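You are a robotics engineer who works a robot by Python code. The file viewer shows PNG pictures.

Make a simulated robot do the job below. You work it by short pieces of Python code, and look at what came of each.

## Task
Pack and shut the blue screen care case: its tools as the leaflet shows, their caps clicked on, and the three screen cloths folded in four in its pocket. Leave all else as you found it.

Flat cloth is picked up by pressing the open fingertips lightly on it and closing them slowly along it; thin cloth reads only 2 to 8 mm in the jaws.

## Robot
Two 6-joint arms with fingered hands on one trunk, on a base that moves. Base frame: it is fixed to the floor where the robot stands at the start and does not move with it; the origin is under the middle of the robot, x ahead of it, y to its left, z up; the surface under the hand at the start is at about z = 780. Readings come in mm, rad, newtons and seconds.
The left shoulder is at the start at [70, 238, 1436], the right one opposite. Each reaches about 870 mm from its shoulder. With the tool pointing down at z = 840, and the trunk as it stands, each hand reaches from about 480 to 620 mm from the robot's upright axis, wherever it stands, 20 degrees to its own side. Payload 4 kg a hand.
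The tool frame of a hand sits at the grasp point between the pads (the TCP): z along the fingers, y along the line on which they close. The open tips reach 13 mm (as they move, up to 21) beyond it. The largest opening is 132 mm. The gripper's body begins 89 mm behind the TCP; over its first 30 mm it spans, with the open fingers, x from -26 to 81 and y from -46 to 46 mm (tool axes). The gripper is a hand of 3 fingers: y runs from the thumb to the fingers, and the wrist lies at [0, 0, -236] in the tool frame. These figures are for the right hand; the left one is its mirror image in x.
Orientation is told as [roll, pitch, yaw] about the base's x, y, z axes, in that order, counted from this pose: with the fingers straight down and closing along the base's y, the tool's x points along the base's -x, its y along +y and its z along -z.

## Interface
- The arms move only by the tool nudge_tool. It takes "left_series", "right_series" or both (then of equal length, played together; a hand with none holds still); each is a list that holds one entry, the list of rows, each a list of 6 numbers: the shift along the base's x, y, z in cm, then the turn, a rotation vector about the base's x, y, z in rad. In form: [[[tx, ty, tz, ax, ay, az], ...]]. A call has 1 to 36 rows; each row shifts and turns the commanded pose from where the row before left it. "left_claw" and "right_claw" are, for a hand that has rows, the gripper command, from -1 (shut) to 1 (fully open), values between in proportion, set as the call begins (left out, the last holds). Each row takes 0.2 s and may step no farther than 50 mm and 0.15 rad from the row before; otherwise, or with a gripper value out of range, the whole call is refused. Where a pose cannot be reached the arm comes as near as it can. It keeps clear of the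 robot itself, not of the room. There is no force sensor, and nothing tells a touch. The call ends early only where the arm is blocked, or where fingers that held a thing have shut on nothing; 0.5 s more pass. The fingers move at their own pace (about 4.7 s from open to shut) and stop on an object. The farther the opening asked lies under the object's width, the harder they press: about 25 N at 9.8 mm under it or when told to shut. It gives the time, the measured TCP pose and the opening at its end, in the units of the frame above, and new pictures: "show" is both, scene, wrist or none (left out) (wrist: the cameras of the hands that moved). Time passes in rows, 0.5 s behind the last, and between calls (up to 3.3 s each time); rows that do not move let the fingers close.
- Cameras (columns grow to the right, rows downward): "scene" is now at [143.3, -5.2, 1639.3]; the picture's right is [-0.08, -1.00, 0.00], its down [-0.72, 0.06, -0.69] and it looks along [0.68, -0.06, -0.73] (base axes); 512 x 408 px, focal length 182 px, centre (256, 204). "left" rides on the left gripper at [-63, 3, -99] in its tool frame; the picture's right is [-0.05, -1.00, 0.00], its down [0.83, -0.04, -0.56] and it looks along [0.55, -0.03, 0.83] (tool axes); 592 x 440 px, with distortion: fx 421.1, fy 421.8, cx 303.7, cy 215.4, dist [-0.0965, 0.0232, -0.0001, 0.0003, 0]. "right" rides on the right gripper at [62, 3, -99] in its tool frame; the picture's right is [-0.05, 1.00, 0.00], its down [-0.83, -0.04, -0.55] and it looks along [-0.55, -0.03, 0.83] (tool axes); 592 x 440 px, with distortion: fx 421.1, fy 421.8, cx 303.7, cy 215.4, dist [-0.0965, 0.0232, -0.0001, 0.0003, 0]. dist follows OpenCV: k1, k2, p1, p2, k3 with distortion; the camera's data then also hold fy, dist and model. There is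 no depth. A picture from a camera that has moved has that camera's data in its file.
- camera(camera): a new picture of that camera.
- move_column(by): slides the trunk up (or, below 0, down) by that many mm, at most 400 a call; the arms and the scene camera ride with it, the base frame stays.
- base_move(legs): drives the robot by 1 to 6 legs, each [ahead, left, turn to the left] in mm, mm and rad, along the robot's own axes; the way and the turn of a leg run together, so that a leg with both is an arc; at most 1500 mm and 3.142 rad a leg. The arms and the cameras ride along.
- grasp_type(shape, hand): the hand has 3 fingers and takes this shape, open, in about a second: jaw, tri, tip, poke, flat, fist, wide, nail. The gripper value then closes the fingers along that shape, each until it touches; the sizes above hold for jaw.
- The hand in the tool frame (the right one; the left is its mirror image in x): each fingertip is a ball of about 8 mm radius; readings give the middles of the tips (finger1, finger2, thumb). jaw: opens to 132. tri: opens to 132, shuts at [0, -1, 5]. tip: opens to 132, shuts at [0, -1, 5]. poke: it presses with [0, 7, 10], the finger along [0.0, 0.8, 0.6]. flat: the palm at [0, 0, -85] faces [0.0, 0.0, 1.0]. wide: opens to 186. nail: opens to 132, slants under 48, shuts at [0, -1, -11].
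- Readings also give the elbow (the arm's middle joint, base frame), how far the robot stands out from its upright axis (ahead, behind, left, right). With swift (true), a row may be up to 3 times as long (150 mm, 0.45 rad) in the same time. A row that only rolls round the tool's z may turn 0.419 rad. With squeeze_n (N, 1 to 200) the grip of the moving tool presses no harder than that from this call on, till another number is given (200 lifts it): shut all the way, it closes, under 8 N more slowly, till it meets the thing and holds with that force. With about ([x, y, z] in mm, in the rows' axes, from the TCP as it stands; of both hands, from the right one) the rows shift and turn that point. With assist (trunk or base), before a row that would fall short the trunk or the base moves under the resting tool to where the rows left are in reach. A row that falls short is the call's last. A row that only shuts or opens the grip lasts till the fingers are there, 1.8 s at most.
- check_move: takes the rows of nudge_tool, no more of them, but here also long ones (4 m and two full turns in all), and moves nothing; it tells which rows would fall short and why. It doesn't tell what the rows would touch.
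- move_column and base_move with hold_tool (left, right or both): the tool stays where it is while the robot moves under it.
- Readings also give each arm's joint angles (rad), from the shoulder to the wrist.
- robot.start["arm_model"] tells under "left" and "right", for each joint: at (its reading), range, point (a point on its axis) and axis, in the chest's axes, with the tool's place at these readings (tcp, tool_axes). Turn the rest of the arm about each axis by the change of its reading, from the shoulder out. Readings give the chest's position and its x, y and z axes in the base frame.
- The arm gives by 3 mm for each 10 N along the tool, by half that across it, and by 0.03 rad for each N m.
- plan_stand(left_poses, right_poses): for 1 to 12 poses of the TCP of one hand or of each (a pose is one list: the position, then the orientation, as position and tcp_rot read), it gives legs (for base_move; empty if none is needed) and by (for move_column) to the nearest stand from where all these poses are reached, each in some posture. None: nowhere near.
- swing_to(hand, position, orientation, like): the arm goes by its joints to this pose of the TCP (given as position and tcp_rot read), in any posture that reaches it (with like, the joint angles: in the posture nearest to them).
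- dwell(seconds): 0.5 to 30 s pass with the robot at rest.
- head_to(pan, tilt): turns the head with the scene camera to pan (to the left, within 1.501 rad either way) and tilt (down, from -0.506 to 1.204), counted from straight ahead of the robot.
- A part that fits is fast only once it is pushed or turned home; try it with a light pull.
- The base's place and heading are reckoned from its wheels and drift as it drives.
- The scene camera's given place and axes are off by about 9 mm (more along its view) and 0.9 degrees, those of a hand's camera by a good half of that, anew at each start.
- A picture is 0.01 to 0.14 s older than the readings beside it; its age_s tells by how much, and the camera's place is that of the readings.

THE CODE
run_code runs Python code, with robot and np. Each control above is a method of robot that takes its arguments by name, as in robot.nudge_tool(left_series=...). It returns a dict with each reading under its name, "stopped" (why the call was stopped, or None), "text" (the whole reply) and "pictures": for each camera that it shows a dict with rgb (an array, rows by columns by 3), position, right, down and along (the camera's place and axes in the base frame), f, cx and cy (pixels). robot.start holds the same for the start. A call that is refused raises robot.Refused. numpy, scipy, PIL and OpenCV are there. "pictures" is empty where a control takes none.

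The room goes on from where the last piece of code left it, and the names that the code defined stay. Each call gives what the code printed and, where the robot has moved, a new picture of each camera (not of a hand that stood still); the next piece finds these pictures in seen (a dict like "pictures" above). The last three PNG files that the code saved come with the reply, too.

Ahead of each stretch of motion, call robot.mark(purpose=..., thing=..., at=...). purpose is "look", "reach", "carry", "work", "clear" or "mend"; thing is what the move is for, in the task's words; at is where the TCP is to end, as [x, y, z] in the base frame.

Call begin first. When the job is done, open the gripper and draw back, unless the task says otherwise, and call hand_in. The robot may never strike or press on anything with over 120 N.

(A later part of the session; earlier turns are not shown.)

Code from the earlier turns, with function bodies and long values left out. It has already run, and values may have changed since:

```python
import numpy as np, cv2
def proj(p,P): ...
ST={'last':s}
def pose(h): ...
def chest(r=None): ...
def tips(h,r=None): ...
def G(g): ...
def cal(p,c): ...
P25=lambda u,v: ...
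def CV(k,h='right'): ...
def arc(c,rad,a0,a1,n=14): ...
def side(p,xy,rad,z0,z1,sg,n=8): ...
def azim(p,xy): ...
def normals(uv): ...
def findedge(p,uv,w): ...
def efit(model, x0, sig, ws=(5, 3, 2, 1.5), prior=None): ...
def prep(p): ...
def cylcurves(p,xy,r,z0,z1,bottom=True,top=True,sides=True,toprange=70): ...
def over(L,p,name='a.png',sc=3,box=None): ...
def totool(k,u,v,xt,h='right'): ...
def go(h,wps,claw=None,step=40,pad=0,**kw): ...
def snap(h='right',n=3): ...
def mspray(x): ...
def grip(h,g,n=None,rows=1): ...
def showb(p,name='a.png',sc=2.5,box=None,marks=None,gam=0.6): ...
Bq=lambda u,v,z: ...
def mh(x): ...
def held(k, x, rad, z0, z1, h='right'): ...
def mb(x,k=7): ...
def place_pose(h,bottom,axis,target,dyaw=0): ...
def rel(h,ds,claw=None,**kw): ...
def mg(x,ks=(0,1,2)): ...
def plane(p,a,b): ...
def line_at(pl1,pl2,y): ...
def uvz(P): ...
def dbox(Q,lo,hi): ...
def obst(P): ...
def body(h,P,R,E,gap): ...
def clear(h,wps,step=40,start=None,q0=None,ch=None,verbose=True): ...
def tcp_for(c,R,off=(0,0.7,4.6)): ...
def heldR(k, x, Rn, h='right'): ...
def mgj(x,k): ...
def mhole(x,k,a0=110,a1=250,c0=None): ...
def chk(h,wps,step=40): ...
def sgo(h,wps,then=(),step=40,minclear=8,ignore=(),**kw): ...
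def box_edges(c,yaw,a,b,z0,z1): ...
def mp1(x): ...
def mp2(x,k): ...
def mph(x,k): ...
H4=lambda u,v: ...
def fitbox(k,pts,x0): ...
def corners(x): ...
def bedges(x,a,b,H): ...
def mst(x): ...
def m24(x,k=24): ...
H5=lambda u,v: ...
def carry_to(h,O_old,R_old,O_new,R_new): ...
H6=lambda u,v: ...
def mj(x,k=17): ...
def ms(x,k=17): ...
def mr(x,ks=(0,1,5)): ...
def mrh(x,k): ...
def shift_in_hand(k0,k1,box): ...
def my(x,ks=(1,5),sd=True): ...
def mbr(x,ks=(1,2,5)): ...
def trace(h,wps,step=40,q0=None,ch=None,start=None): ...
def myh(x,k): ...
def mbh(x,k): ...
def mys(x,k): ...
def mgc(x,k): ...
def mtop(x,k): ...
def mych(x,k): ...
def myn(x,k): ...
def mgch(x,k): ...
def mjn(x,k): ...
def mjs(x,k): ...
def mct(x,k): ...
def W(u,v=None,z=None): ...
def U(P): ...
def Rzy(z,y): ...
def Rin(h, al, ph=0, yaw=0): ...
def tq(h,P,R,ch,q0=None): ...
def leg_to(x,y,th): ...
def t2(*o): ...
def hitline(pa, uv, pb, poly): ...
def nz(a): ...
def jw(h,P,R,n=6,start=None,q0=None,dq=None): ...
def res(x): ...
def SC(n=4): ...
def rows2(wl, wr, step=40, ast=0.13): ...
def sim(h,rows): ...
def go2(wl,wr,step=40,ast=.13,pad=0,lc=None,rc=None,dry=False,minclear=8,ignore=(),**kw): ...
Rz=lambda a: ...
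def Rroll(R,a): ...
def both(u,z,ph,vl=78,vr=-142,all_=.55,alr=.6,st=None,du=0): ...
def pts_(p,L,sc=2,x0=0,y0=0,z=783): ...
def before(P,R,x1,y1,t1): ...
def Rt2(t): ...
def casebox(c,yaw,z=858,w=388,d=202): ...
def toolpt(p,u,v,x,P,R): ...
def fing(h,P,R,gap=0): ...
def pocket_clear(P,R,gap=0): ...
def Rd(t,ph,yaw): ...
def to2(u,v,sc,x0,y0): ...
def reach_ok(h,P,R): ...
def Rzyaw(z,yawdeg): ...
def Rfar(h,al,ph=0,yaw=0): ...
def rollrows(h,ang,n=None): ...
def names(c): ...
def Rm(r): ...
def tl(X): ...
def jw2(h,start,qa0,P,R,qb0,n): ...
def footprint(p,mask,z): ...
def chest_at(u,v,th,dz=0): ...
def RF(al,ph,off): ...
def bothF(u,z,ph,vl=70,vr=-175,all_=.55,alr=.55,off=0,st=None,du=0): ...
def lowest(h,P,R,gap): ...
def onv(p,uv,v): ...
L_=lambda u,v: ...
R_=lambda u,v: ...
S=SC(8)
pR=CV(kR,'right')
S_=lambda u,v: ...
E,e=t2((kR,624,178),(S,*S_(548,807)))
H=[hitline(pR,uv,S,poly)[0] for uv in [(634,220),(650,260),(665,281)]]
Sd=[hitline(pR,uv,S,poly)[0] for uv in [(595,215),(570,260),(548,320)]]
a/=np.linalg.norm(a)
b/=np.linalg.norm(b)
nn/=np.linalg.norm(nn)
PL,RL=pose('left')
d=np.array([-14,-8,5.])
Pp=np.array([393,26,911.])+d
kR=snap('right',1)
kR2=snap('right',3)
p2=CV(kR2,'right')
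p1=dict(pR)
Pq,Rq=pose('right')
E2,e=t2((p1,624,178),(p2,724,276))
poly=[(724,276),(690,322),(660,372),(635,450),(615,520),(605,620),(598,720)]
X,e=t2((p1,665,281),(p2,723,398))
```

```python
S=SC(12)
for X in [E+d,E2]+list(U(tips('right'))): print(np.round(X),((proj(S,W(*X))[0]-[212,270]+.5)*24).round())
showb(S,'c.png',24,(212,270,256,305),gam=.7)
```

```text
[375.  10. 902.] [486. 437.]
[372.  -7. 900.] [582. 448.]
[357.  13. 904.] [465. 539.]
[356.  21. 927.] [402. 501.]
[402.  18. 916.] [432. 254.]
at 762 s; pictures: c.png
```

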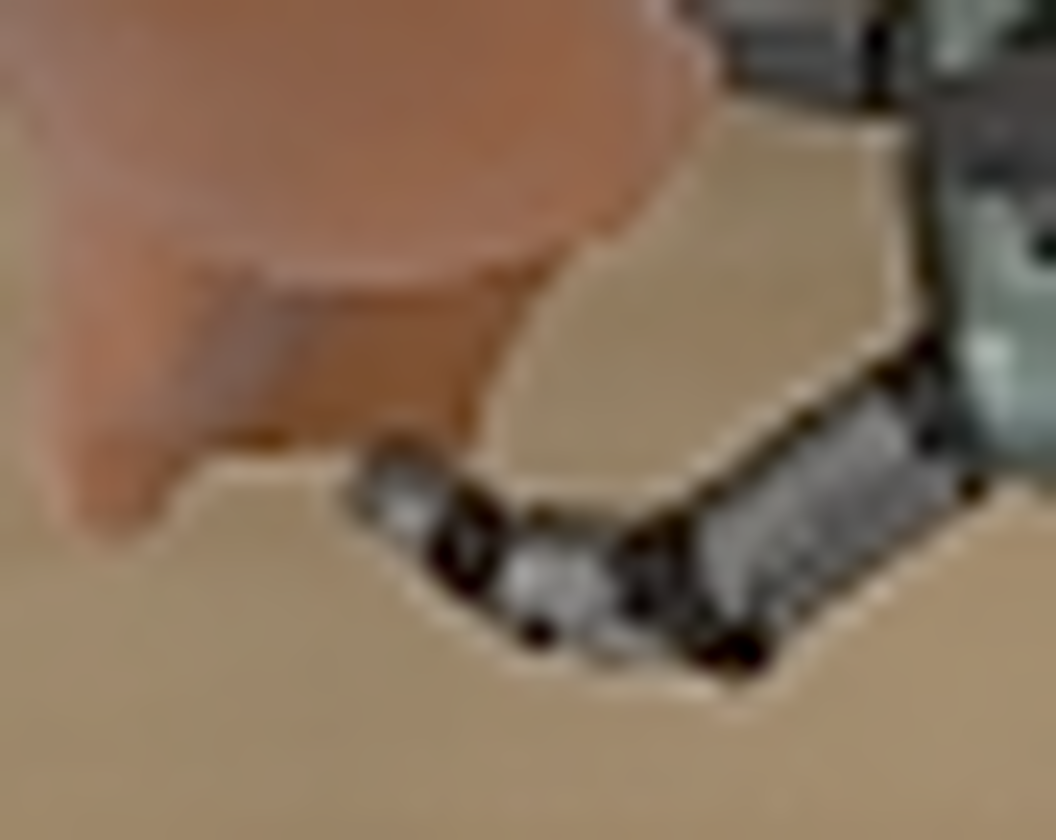

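```python
S_=lambda u,v:to2(u,v,24,212,270)
E3,e=t2((p2,724,276),(S,*S_(470,452)));print(E3,e,tl(E3))
poly=[S_(*p) for p in [(470,452),(485,380),(520,310),(560,260)]]
for uv in [(690,322),(660,372),(635,450)]:
    X,e=hitline(p2,uv,S,poly);print(tl(X),e)
```

```text
[370.2  11.9 901.4] [2.0, 2.0] [15.4  8.4  3.8]
[10.7  5.3  1.4] 0.0
[ 5.7  1.  -2.8] 0.0
[-1.9 -3.  -9.8] 0.0
at 762 s; pictures: none, as the robot has not moved
```

```python
r=go2([None],[(Pq+Rq@np.array([-2.5,3,0.]),Rq,4)],rc=-1,squeeze_n=25,pad=6);print(r['right_fingertips'])
kR=snap('right',2);showb(CV(kR,'right'),'a.png',2,gam=.7)
```

```text
left rows 7 err 0.0 q [0.06, -0.14, 2.36, 0.46, -1.98, 1.25] q1min -0.14 {}
right rows 7 err 0.0 q [0.34, -0.14, 0.61, 1.19, -1.32, 2.58] q1min -0.14 {}
hands apart 236 
left [380.2, 11.6, 1204.5] [-0.305, -0.611, -0.564] gap 0.0 | right [375.9, -16.5, 919.6] [0.01, -1.25, 1.534] gap 0.0 | t 763.9 stopped None
[[12.7, 6.3, 7.1], [-11.7, 6.9, 7.8], [-0.1, -5.7, 5.8]]
at 765 s; pictures: scene, right, a.png
```

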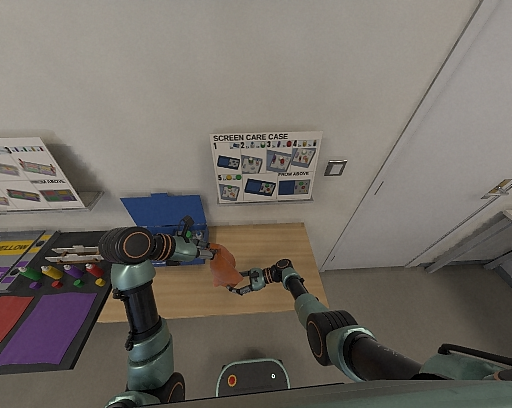

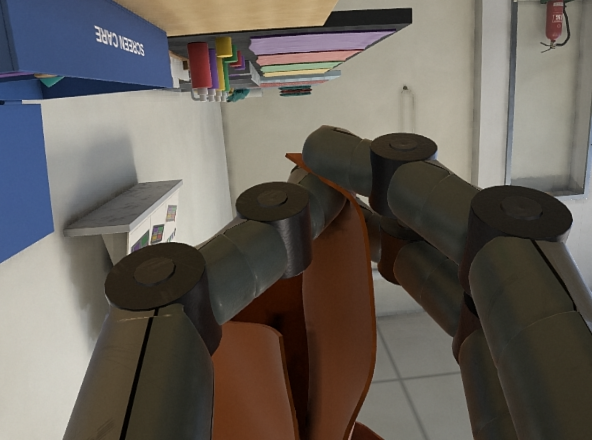

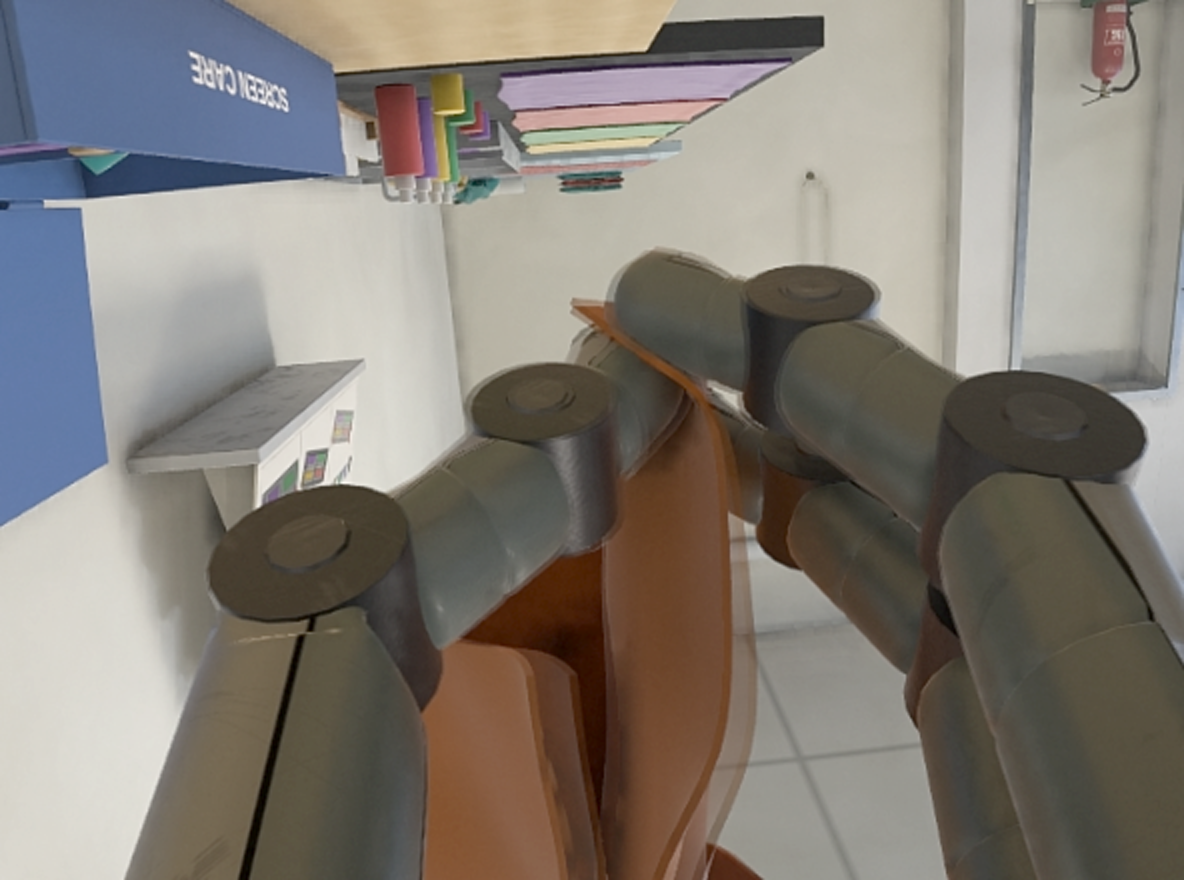

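```python
qR=np.array(ST['last']['right_joint angles']);qL=np.array(ST['last']['left_joint angles'])
RH=Rin('right',1.3,.35,-.1);PH=W(455,-140,1190)
print(tq('right',PH,RH,chest(),[.2,.5,0,1.9,1.5,-1.2,.3]))
n=22
wr=jw2('right',pose('right'),qR,PH,RH,[.2,.5,0,1.9,1.5,-1.2,.3],n)
p0=U(pose('right')[0]);p1=U(PH)
for i in range(n):
    t=(i+1)/n;a=np.sin(min(1,t*1.25)*np.pi/2);b=t**.8
    wr[i]=(W(p0[0]+(p1[0]-p0[0])*t,p0[1]+(p1[1]-p0[1])*b,p0[2]+(p1[2]-p0[2])*a),wr[i][1])
RLr=Rin('left',1.3,0,.22);PLr=W(430,30,970)
wl=jw2('left',pose('left'),qL,PLr,RLr,[.14,.09,0,1.04,1.47,-1.33,-.35],14)
p0=U(pose('left')[0]);p1=U(PLr)
wl=[(W(*(p0+(p1-p0)*((i+1)/14)**np.array([1,1,1.4])+[0,55*np.sin(np.pi*(i+1)/14),0])),R) for i,(p,R) in enumerate(wl)]
m=12
WL=[None]*(m+3)+wl;WR=wr+[None]*(len(WL)-n)
go2(WL,WR,step=45,ast=.42,dry=True)
```

```text
([0.18, 0.23, 1.69, 1.49, -1.44, -0.02], np.float64(0.0))
left rows 29 err 0.0 q [0.18, 0.14, 0.99, 1.52, -1.34, -0.35] q1min -0.14 {}
right rows 29 err 0.0 q [0.18, 0.23, 1.69, 1.49, -1.44, -0.02] q1min -0.13 {}
hands apart 132
at 766 s; pictures: scene
```

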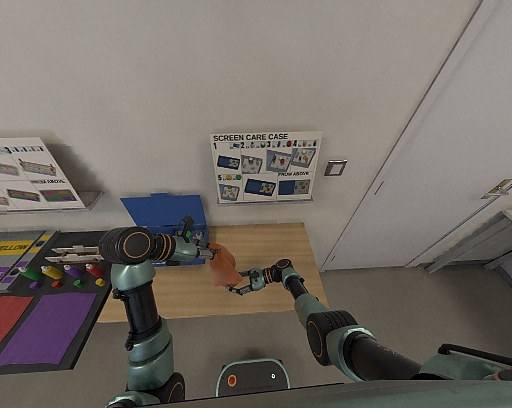

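```python
robot.mark(purpose='carry',thing='orange screen cloth',at=PH.tolist())
r=go2(WL[:m],WR[:m],step=45,ast=.42,swift=True)
r=go2(WL[m:],WR[m:],step=45,ast=.42,swift=True,lc=G(28),pad=2)
kL=snap('left',2);showb(CV(kL,'left'),'a.png',2,gam=.6)
```

```text
left rows 12 err 0.0 q [0.06, -0.14, 2.36, 0.46, -1.99, 1.25] q1min -0.14 {}
right rows 12 err 0.0 q [0.06, 0.03, 1.77, 1.27, -1.47, 1.54] q1min -0.13 {}
hands apart 132 
left [380.0, 11.0, 1204.6] [-0.304, -0.611, -0.564] gap 0.0 | right [411.3, -115.2, 1157.2] [-1.267, 0.326, 2.976] gap 0.0 | t 768.3 stopped None
left rows 19 err 0.0 q [0.18, 0.14, 0.99, 1.52, -1.34, -0.36] q1min -0.14 {}
right rows 19 err 0.0 q [0.18, 0.23, 1.69, 1.49, -1.44, -0.02] q1min 0.06 {}
hands apart 133 
left [430.8, -4.7, 969.9] [0.004, -1.307, -1.433] gap 28.2 | right [442.0, -176.0, 1189.6] [0.934, 1.129, -0.867] gap 0.0 | t 773.3 stopped None
at 775 s; pictures: scene, right, left, a.png
```

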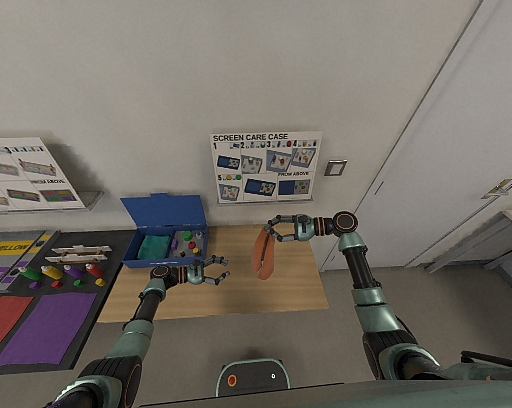

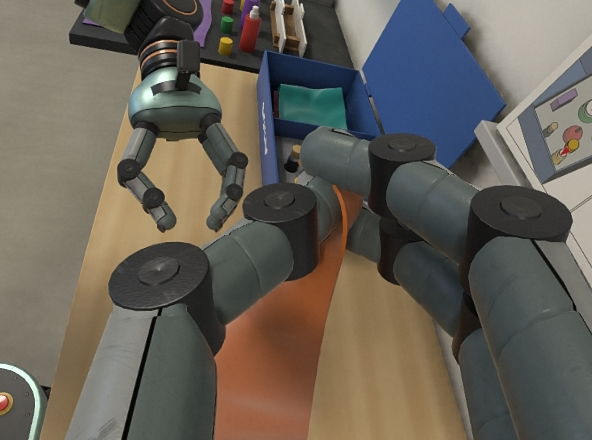

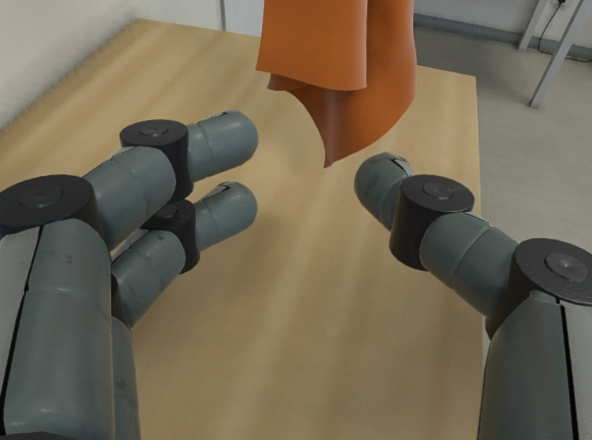

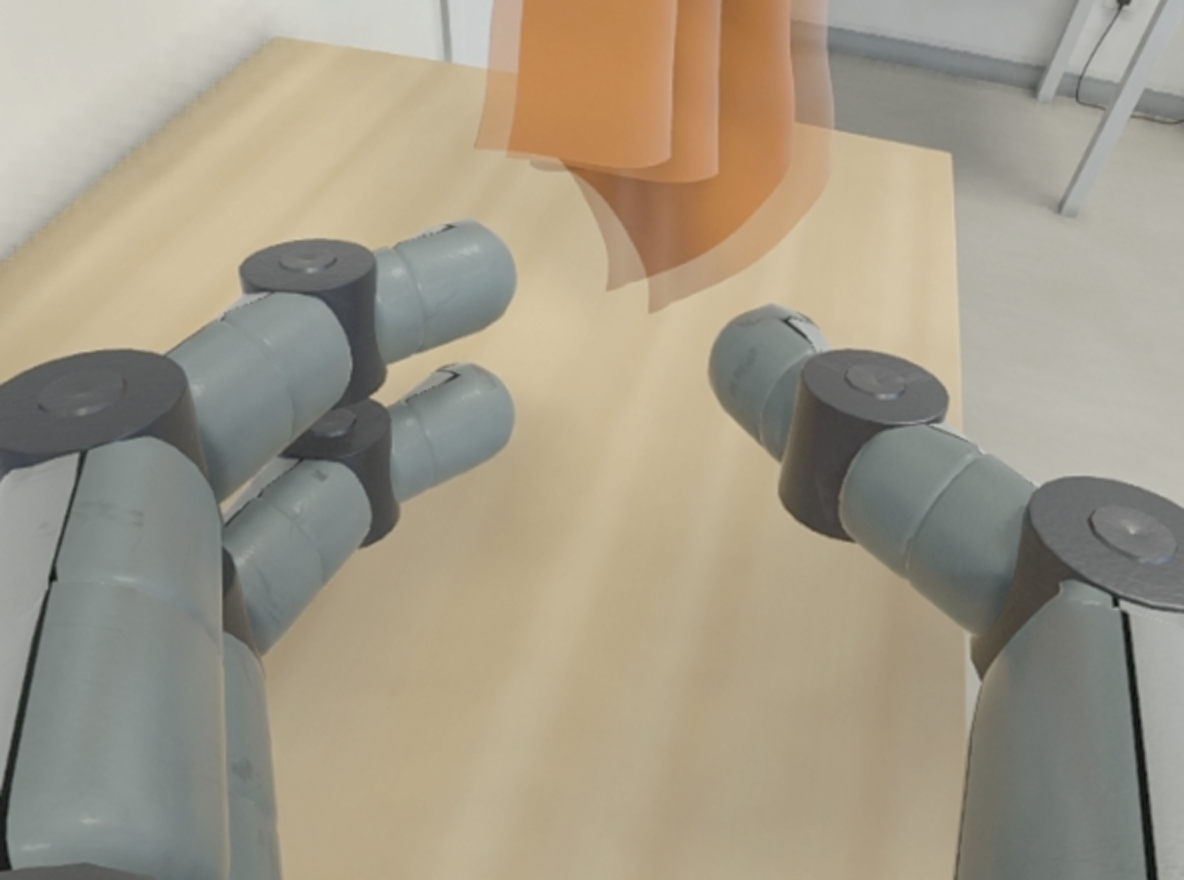

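```python
kL=snap('left',3);S=SC(8)
showb(CV(kL,'left'),'a.png',4,(200,0,460,190),gam=.7);showb(S,'c.png',15,(235,215,295,295),gam=.7)
```

```text
at 779 s; pictures: a.png, c.png
```

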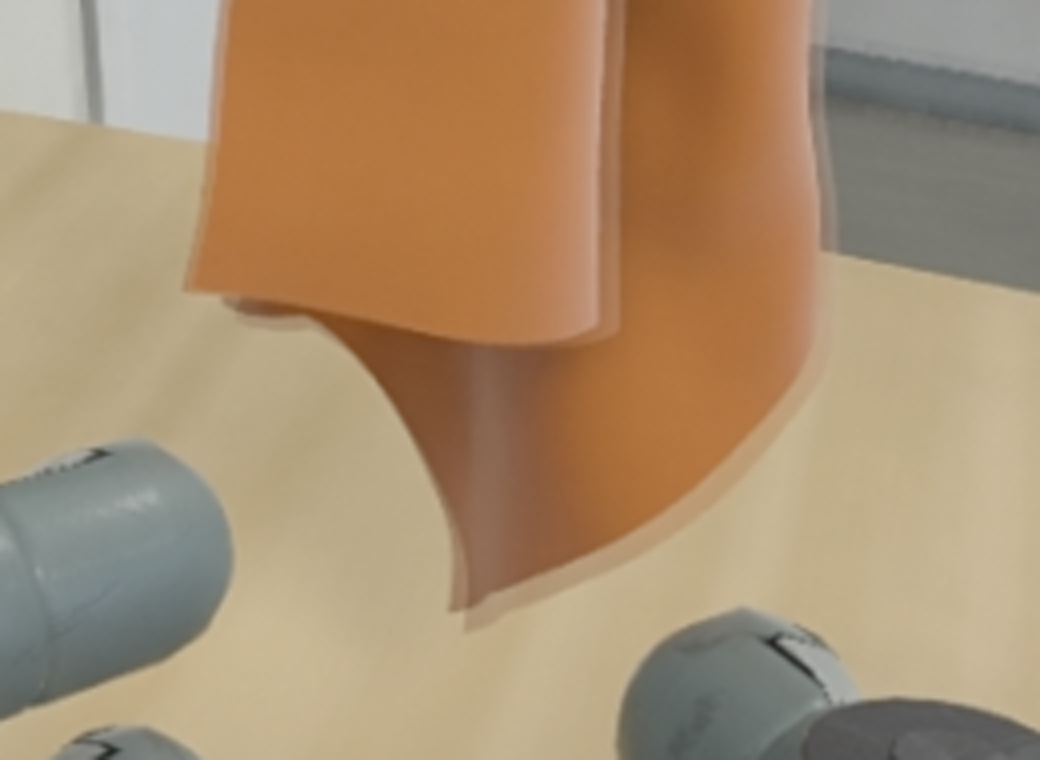

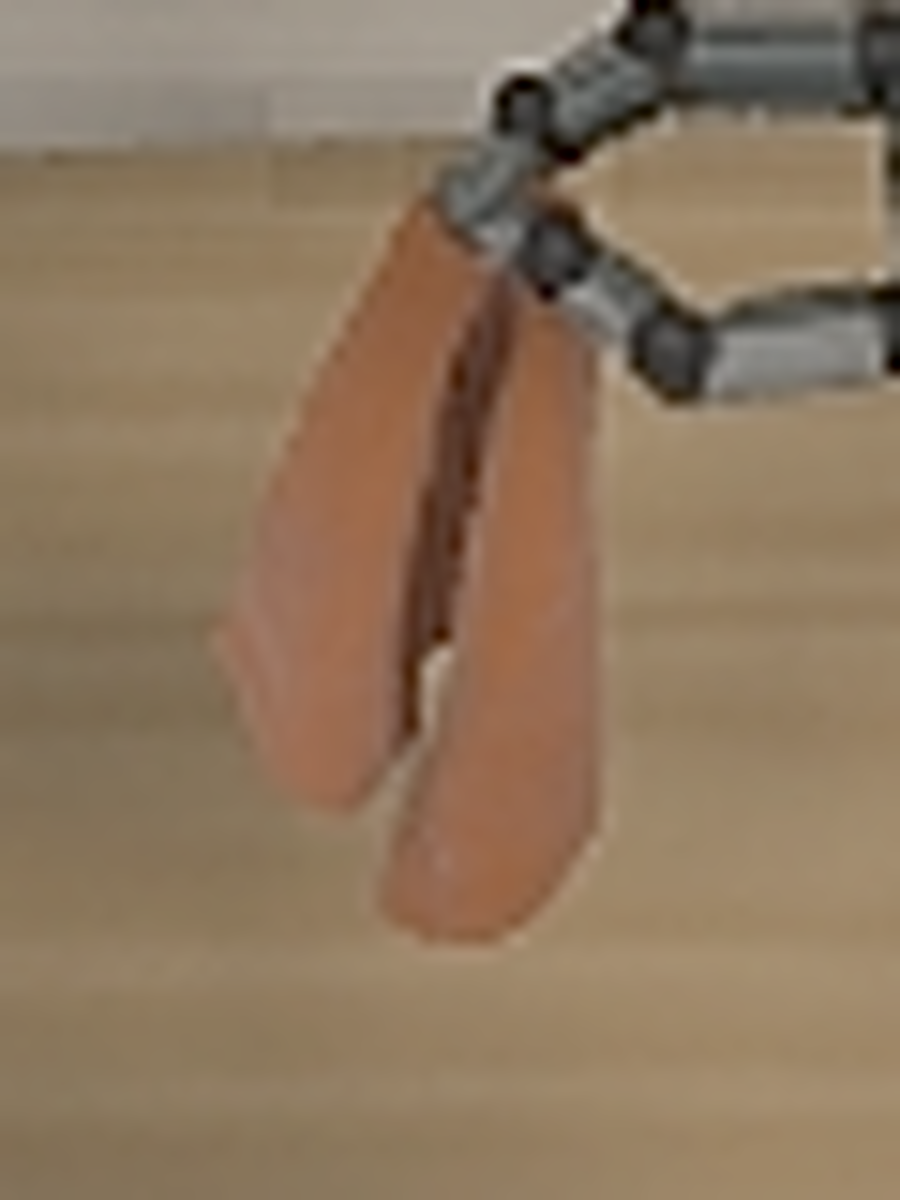

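```python
kL=snap('left',3);S=SC(8);pL=CV(kL,'left')
showb(pL,'a.png',4,(200,0,460,190),gam=.7);showb(S,'c.png',15,(235,215,295,295),gam=.7)
L_=lambda u,v:to2(u,v,4,200,0);S_=lambda u,v:to2(u,v,15,235,215)
print(t2((kL,*L_(188,291)),(S,*S_(218,630))))
poly=[S_(*p) for p in [(218,630),(245,715),(275,785),(320,812),(355,810)]]
for uv in [(270,300),(380,322),(480,343),(570,340)]: print(hitline(pL,L_(*uv),S,poly))
```

```text
(array([485.7, -70.6, 942.6]), [3.1, 3.1])
(array([473.2, -74.7, 939.3]), np.float64(0.0))
(array([459.4, -78.9, 936.1]), np.float64(0.0))
(array([446.7, -83.8, 932.4]), np.float64(0.1))
(array([436.1, -96.8, 927.2]), np.float64(0.7))
at 779 s; pictures: a.png, c.png
```

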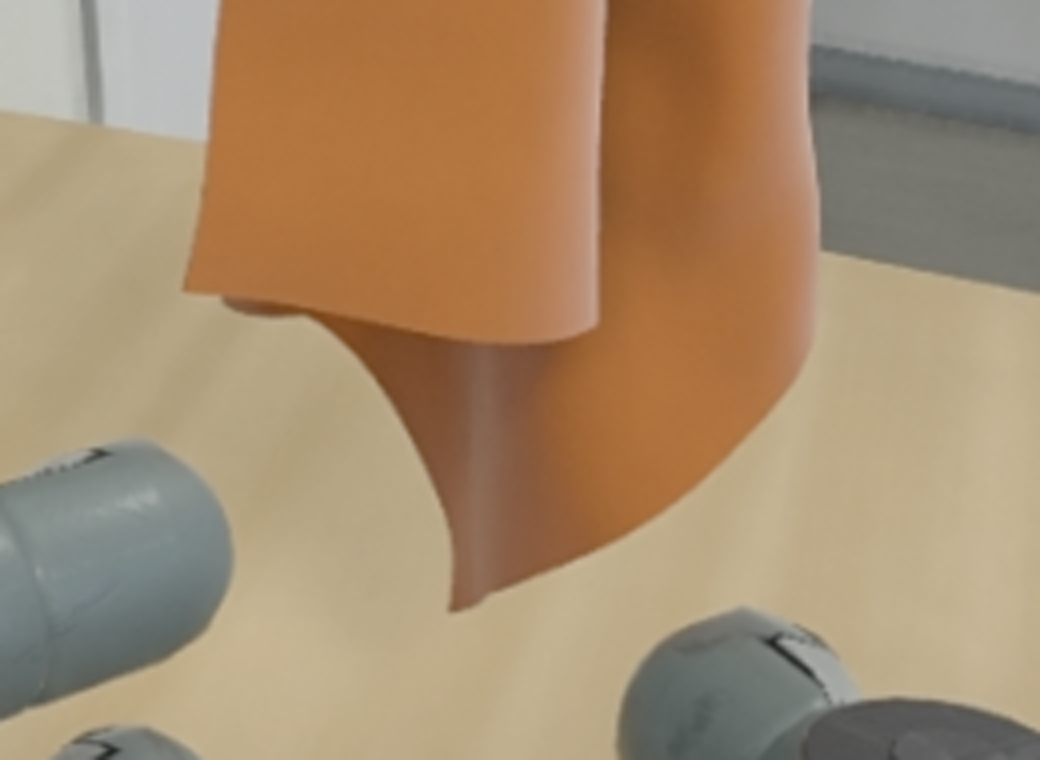

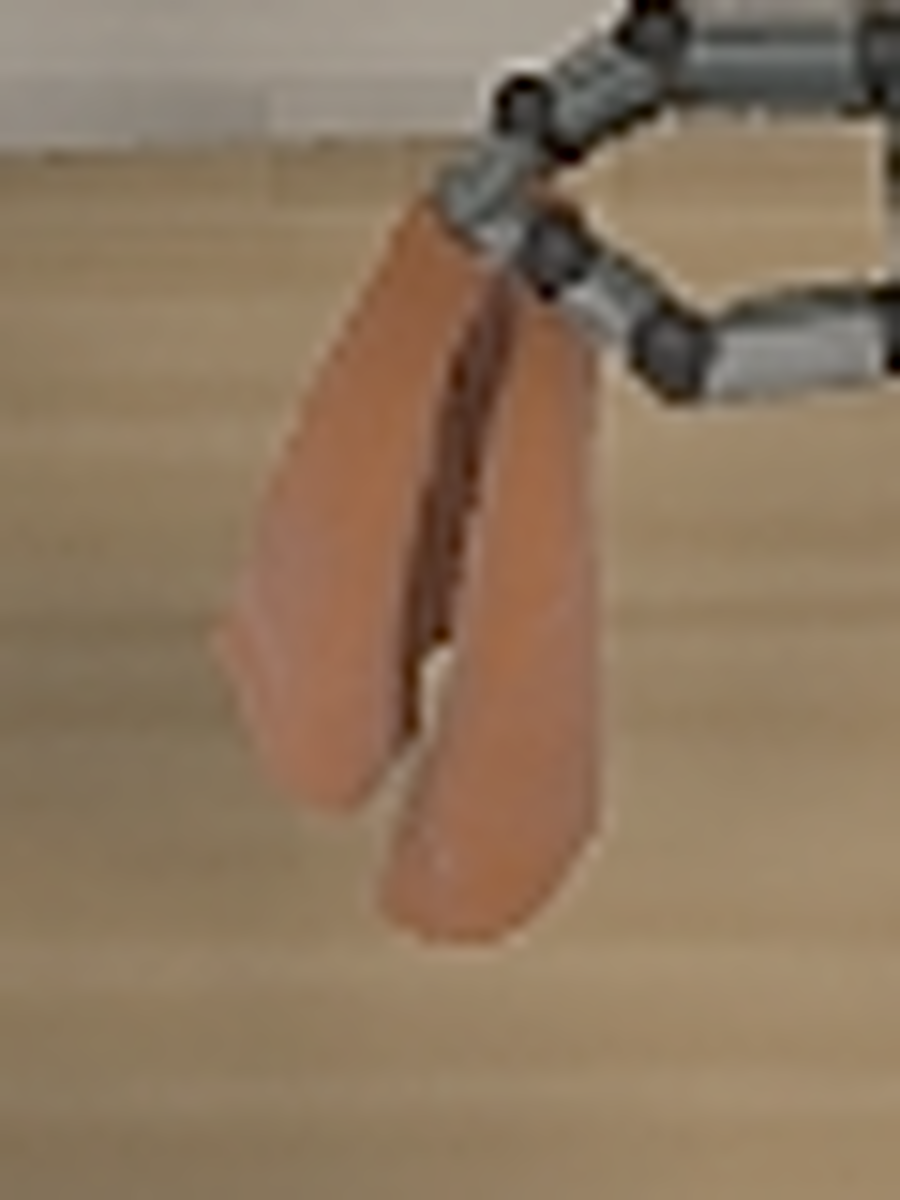

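```python
qR=ST['last']['right_joint angles']
for P in [(380,-130,1190),(420,-120,1190),(400,-90,1190)]:
  for al,ph,yaw in [(1.3,.35,.5),(1.3,.35,.7),(1.3,.55,.7),(1.45,.35,.75),(1.1,.45,.75)]:
    R=Rin('right',al,ph,yaw);print(P,al,ph,yaw,tq('right',W(*P),R,chest(),qR),reach_ok('right',W(*P),R))
```

```text
(380, -130, 1190) 1.3 0.35 0.5 ([0.35, 0.13, 1.47, 1.53, -2.01, -0.21], np.float64(4.5)) True
(380, -130, 1190) 1.3 0.35 0.7 ([0.34, 0.12, 1.46, 1.54, -2.01, -0.26], np.float64(42.6)) False
(380, -130, 1190) 1.3 0.55 0.7 ([0.34, 0.12, 1.44, 1.56, -2.01, -0.46], np.float64(32.7)) False
(380, -130, 1190) 1.45 0.35 0.75 ([0.34, 0.11, 1.37, 1.63, -2.01, -0.27], np.float64(60.9)) False
(380, -130, 1190) 1.1 0.45 0.75 ([0.33, 0.12, 1.58, 1.43, -2.01, -0.36], np.float64(34.7)) False
(420, -120, 1190) 1.3 0.35 0.5 ([0.48, 0.09, 1.28, 1.46, -2.01, -0.28], np.float64(4.7)) True
(420, -120, 1190) 1.3 0.35 0.7 ([0.49, 0.07, 1.24, 1.45, -2.01, -0.35], np.float64(42.6)) False
(420, -120, 1190) 1.3 0.55 0.7 ([0.49, 0.08, 1.23, 1.47, -2.01, -0.54], np.float64(32.8)) False
(420, -120, 1190) 1.45 0.35 0.75 ([0.5, 0.06, 1.14, 1.54, -2.01, -0.36], np.float64(61.3)) False
(420, -120, 1190) 1.1 0.45 0.75 ([0.47, 0.07, 1.38, 1.34, -2.01, -0.43], np.float64(34.2)) False
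(400, -90, 1190) 1.3 0.35 0.5 ([0.42, 0.02, 1.37, 1.41, -2.01, -0.23], np.float64(1.8)) True
(400, -90, 1190) 1.3 0.35 0.7 ([0.44, 0.01, 1.31, 1.42, -2.01, -0.31], np.float64(39.2)) False
(400, -90, 1190) 1.3 0.55 0.7 ([0.43, 0.01, 1.31, 1.43, -2.01, -0.5], np.float64(29.2)) False
(400, -90, 1190) 1.45 0.35 0.75 ([0.45, 0.0, 1.2, 1.51, -2.01, -0.33], np.float64(56.2)) False
(400, -90, 1190) 1.1 0.45 0.75 ([0.41, 0.0, 1.45, 1.29, -2.01, -0.4], np.float64(33.4)) False
at 779 s; pictures: scene
```

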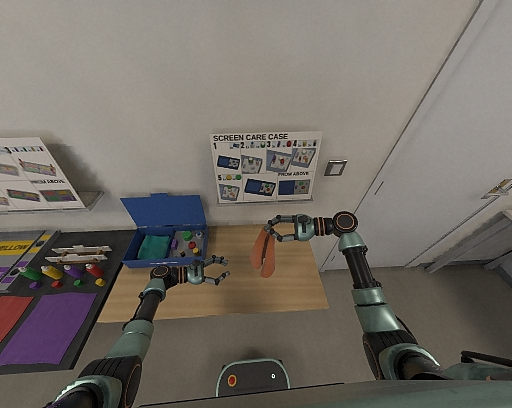

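```python
Pr=W(385,-130,1190);Rr=Rin('right',1.25,.55,.5)
Rq=Rin('left',1.3,0,-.3);Pt=W(368,-66,955)
print(tq('right',Pr,Rr,chest(),qR),tq('left',Pt,Rq,chest(),ST['last']['left_joint angles']),reach_ok('left',Pt,Rq))
robot.mark(purpose='reach',thing='orange screen cloth second corner',at=Pt.tolist())
r=go2([(Pt-72*Rq[:,2],Rq)],[(Pr,Rr)],ast=.06,step=12,pad=4,lc=G(26))
kL=snap('left',2);showb(CV(kL,'left'),'a.png',2,gam=.6)
```

```text
([0.33, 0.14, 1.51, 1.52, -1.96, -0.39], np.float64(0.0)) ([0.48, -0.05, 0.49, 1.16, -1.62, -0.64], np.float64(0.0)) True
left rows 15 err 0.0 q [0.53, 0.06, 0.49, 1.21, -1.72, -0.63] q1min 0.06 {}
right rows 15 err 0.0 q [0.33, 0.14, 1.51, 1.52, -1.96, -0.39] q1min 0.14 {}
hands apart 253 
left [387.1, -32.0, 974.1] [-0.002, -1.3, -1.948] gap 25.9 | right [373.5, -160.7, 1189.6] [1.094, 0.943, -0.147] gap 0.0 | t 782.6 stopped None
at 784 s; pictures: scene, right, left, a.png
```

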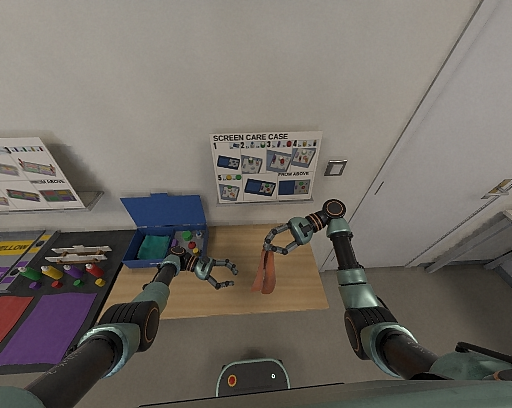

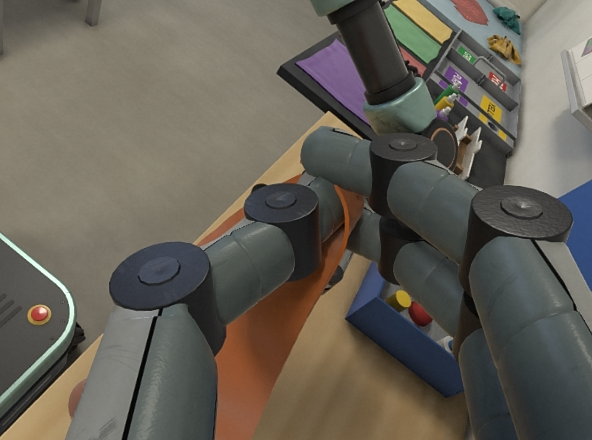

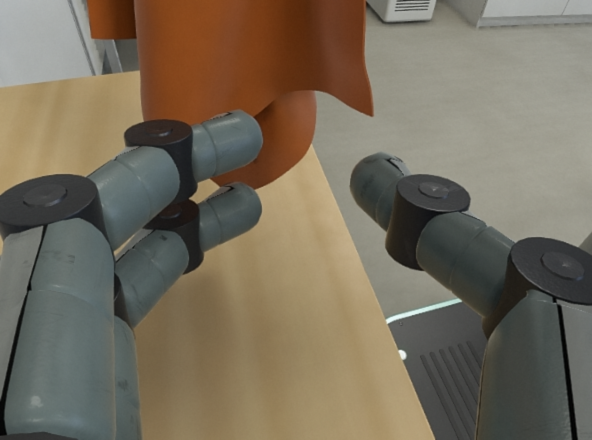

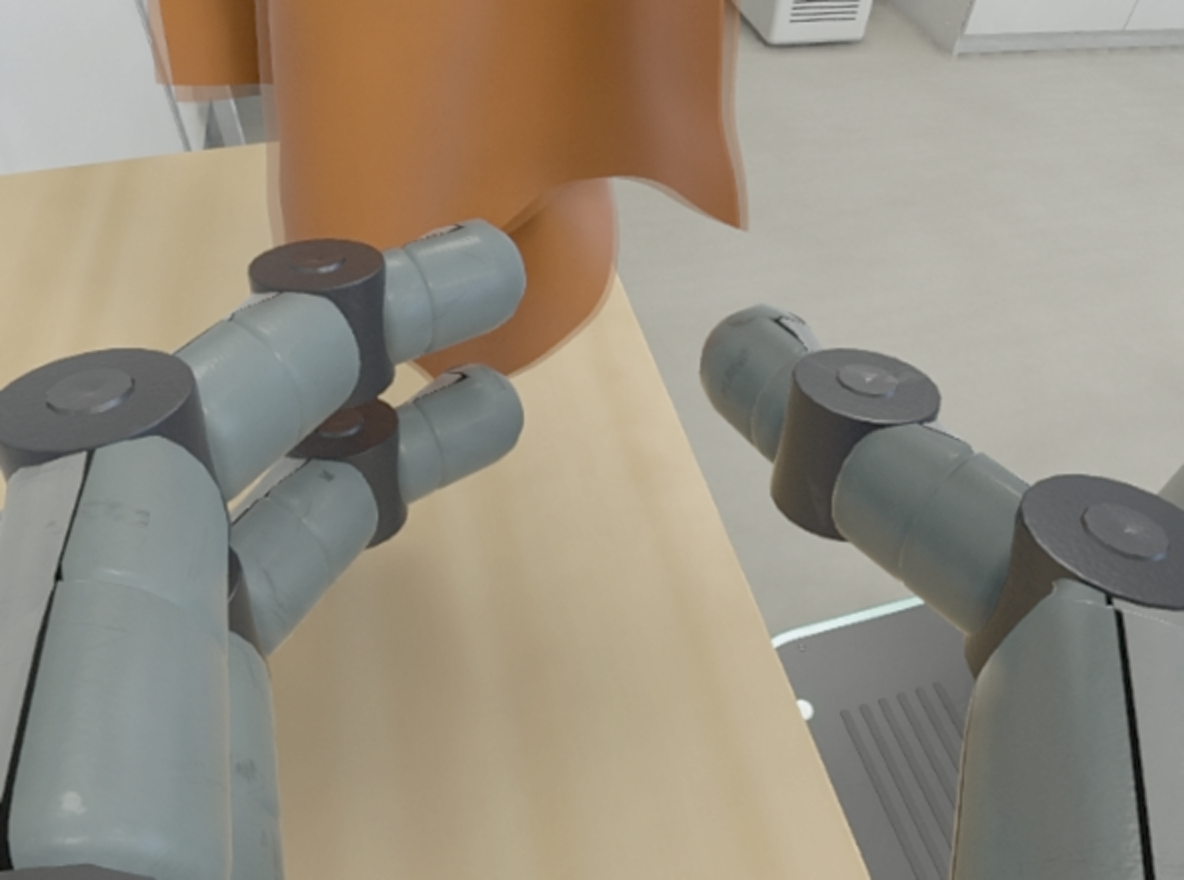

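```python
kL=snap('left',3);S=SC(10);pL=CV(kL,'left')
showb(pL,'a.png',2,gam=.7);showb(S,'c.png',18,(235,240,290,305),gam=.7)
```

```text
at 785 s; pictures: a.png, c.png
```

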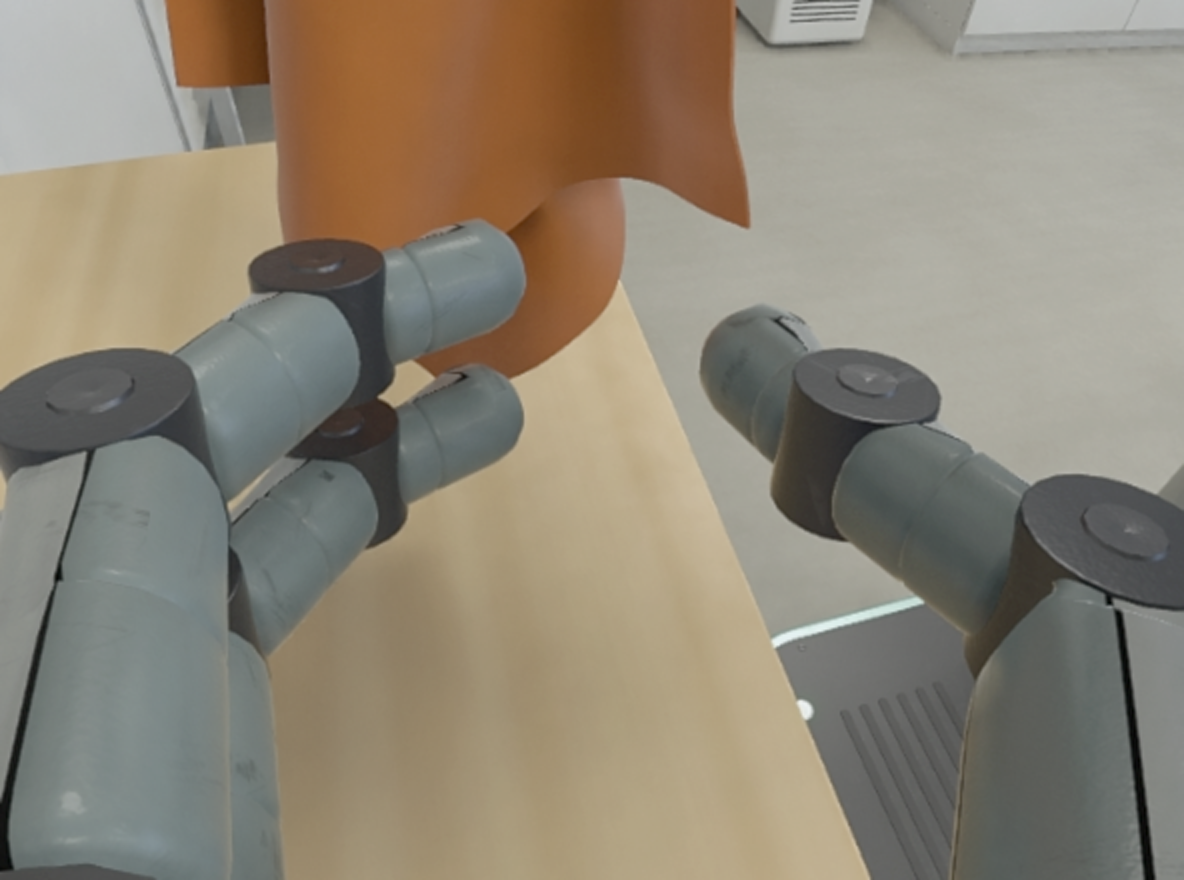

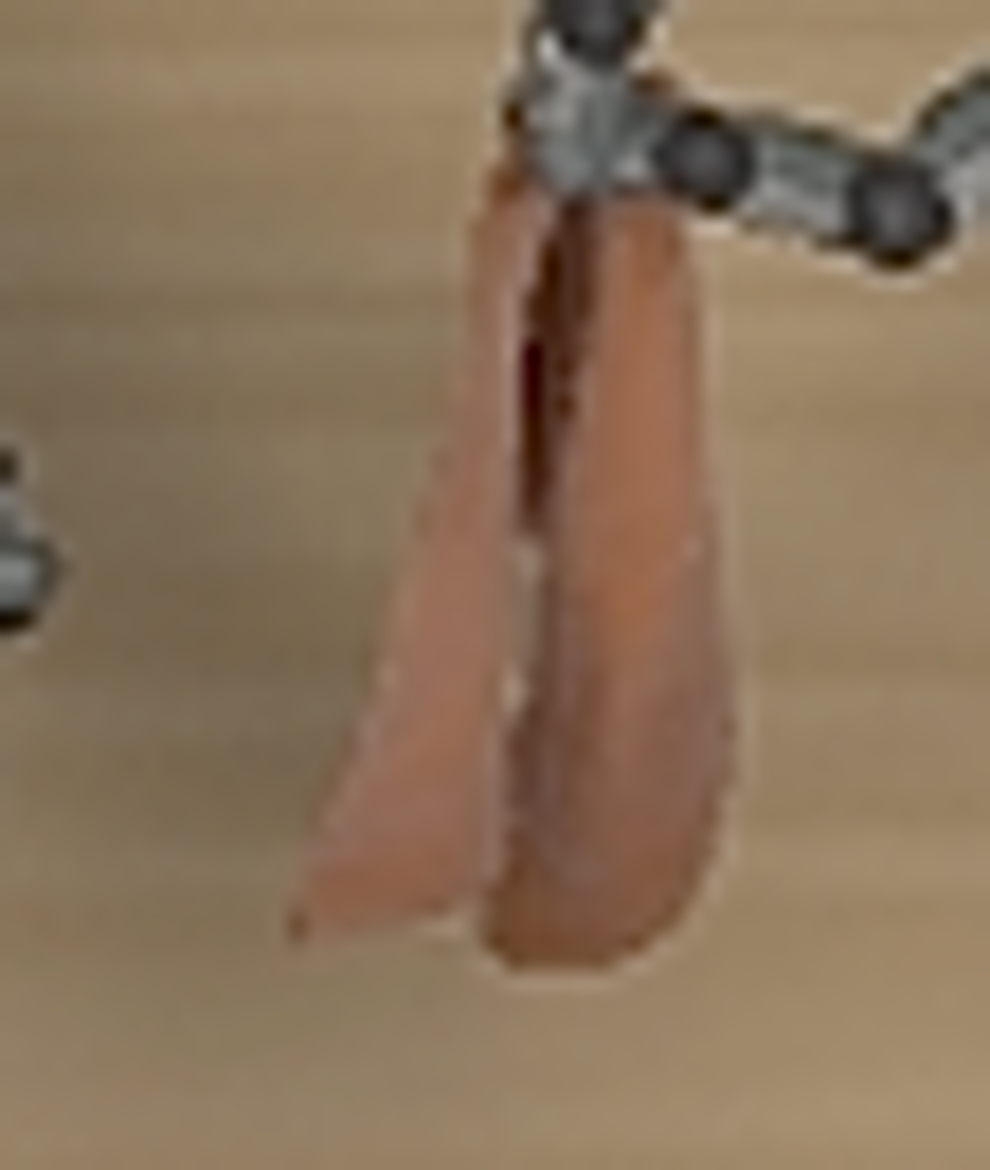

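```python
S_=lambda u,v:to2(u,v,18,235,240)
C,e=t2((kL,749,228),(S,*S_(290,942)));print(C,e,np.linalg.norm(W(*C)-pose('right')[0]))
poly=[S_(*p) for p in [(290,942),(380,928),(470,908),(495,860),(503,700)]]
H=[hitline(pL,uv,S,poly) for uv in [(715,214),(680,197),(650,182),(620,177),(570,186)]];print(H)
poly=[S_(*p) for p in [(290,942),(300,880),(340,790),(380,680),(420,540),(460,330)]]
Sd=[hitline(pL,uv,S,poly) for uv in [(746,180),(736,130),(733,70),(736,10)]];print(Sd)
```

```text
[335.8 -67.  945.4] [2.6, 2.6] 256.9917125642751
[(array([338.9, -74. , 943.6]), np.float64(0.0)), (array([341.7, -89.3, 938.7]), np.float64(0.1)), (array([ 344.7, -103.2,  934.6]), np.float64(0.0)), (array([ 350.3, -111.5,  931.7]), np.float64(0.1)), (array([ 363.1, -116.5,  927.5]), np.float64(0.1))]
[(array([335.1, -68.9, 955.7]), np.float64(0.1)), (array([338.9, -70.4, 967.7]), np.float64(0.0)), (array([340.7, -72.7, 980.2]), np.float64(0.1)), (array([341. , -74.9, 991.8]), np.float64(0.0))]
at 785 s; pictures: none, as the robot has not moved
```

```python
Rq=Rin('left',1.35,0,.15);Pp=np.array([340,-80.5,954]);Pq=W(*Pp)-4.5*Rq[:,2]
print(tq('left',Pq,Rq,chest(),ST['last']['left_joint angles']),[tl(x).tolist() for x in [C]+[h[0] for h in H[:3]]+[s[0] for s in Sd[:3]]])
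r=go2([(Pq-42*Rq[:,2],Rq,16),(Pq,Rq,12)],[None]*2,ast=.1,pad=1)
kL2=snap('left',2);showb(CV(kL2,'left'),'a.png',2,gam=.7)
S=SC(8);showb(S,'c.png',22,(230,270,275,305),gam=.7)
```

```text
([-0.04, -0.06, 1.17, 1.37, -1.32, -0.4], np.float64(0.0)) [[11.5, -2.1, -7.3], [11.6, -0.1, 0.3], [13.0, 0.4, 16.6], [13.9, 1.3, 31.3], [1.0, -3.1, -7.8], [-11.1, 0.4, -8.4], [-23.9, 1.9, -8.7]]
left rows 10 err 0.0 q [-0.04, -0.06, 1.17, 1.37, -1.32, -0.4] q1min -0.06 {}
right rows 10 err 0.0 q [0.33, 0.14, 1.51, 1.52, -1.96, -0.39] q1min 0.14 {}
hands apart 220 
left [331.6, -102.9, 955.6] [0.019, -1.346, -1.527] gap 25.9 | right [373.3, -160.9, 1190.1] [1.093, 0.943, -0.148] gap 0.0 | t 787.7 stopped None
at 788 s; pictures: scene, left, a.png, c.png
```

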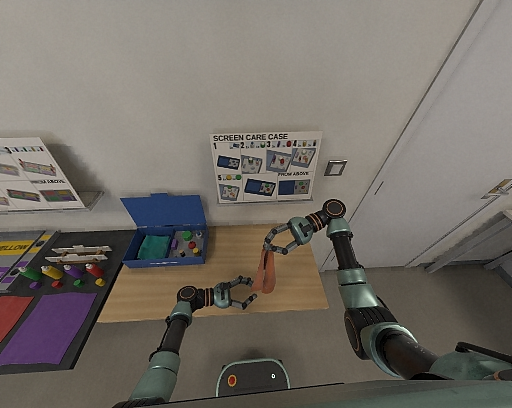

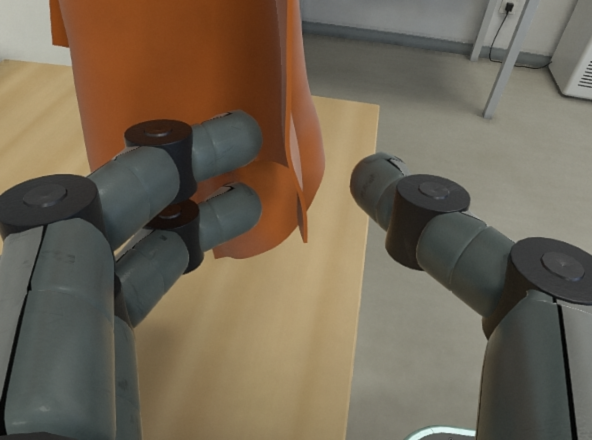

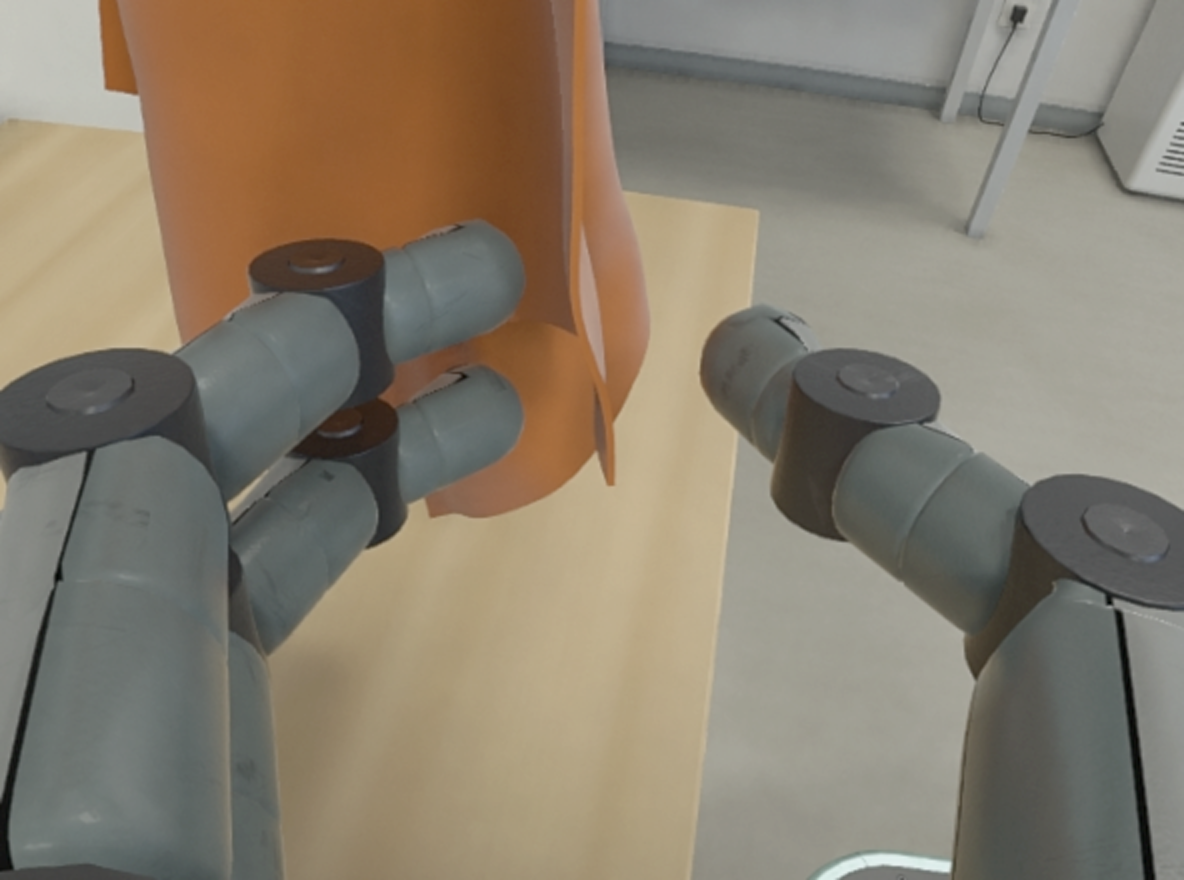

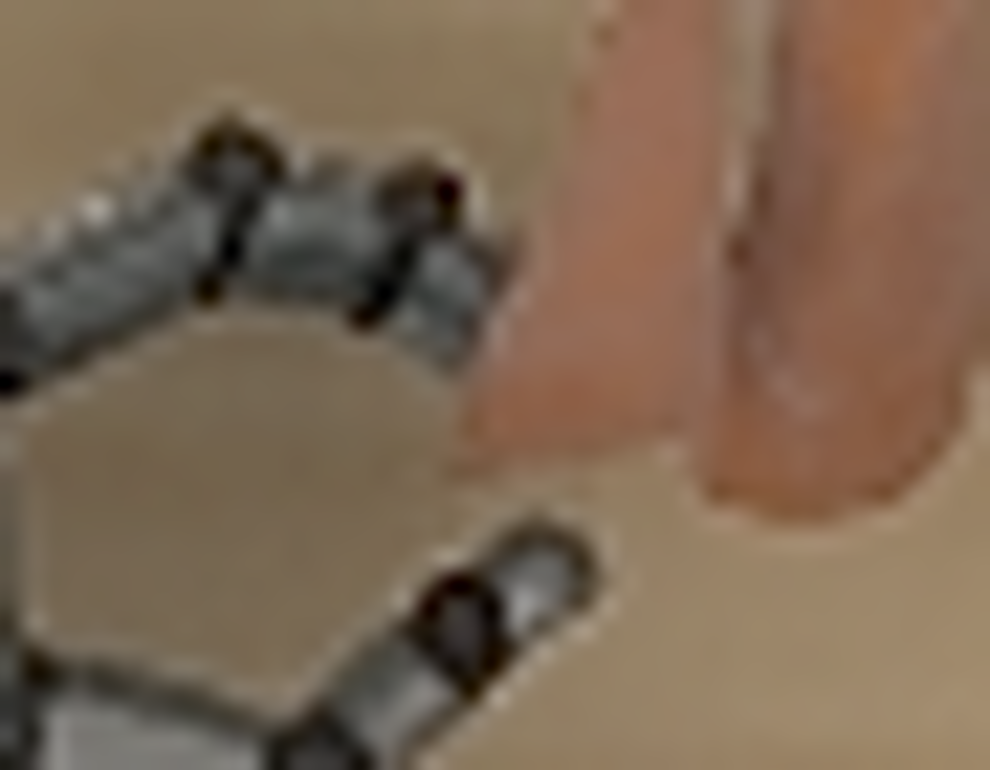

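```python
Pq,Rq=pose('left')
Ca,e=t2((kL,749,228),(kL2,612,485));Cb,e2=t2((kL2,612,485),(S,*to2(450,478,22,230,270)));print(tl(Ca),e,tl(Cb),e2)
c=(tl(Ca)+tl(Cb))/2;dl=np.clip(np.array([c[0]-12,c[1]+2,c[2]+7.5]),-5,5);print(dl)
r=go2([(Pq+Rq@dl,Rq,3)],[None],lc=-1,squeeze_n=25,pad=6);print(r['left_fingertips'])
kL=snap('left',2);showb(CV(kL,'left'),'a.png',2,gam=.7)
```

```text
[ 10.9  -1.  -11.7] [0.2, 0.2] [12.7  0.5 -7.3] [1.9, 1.9]
[-0.2  1.8 -2. ]
left rows 7 err 0.0 q [-0.04, -0.06, 1.18, 1.37, -1.33, -0.4] q1min -0.06 {}
right rows 7 err 0.0 q [0.33, 0.14, 1.51, 1.52, -1.96, -0.38] q1min 0.14 {}
hands apart 222 
left [333.4, -101.2, 956.2] [0.019, -1.346, -1.527] gap 0.0 | right [373.1, -161.0, 1189.6] [1.105, 0.944, -0.138] gap 0.0 | t 789.8 stopped None
[[-12.1, 3.7, 5.8], [12.1, 1.4, 5.1], [0.1, -3.3, 4.2]]
at 790 s; pictures: scene, left, a.png
```

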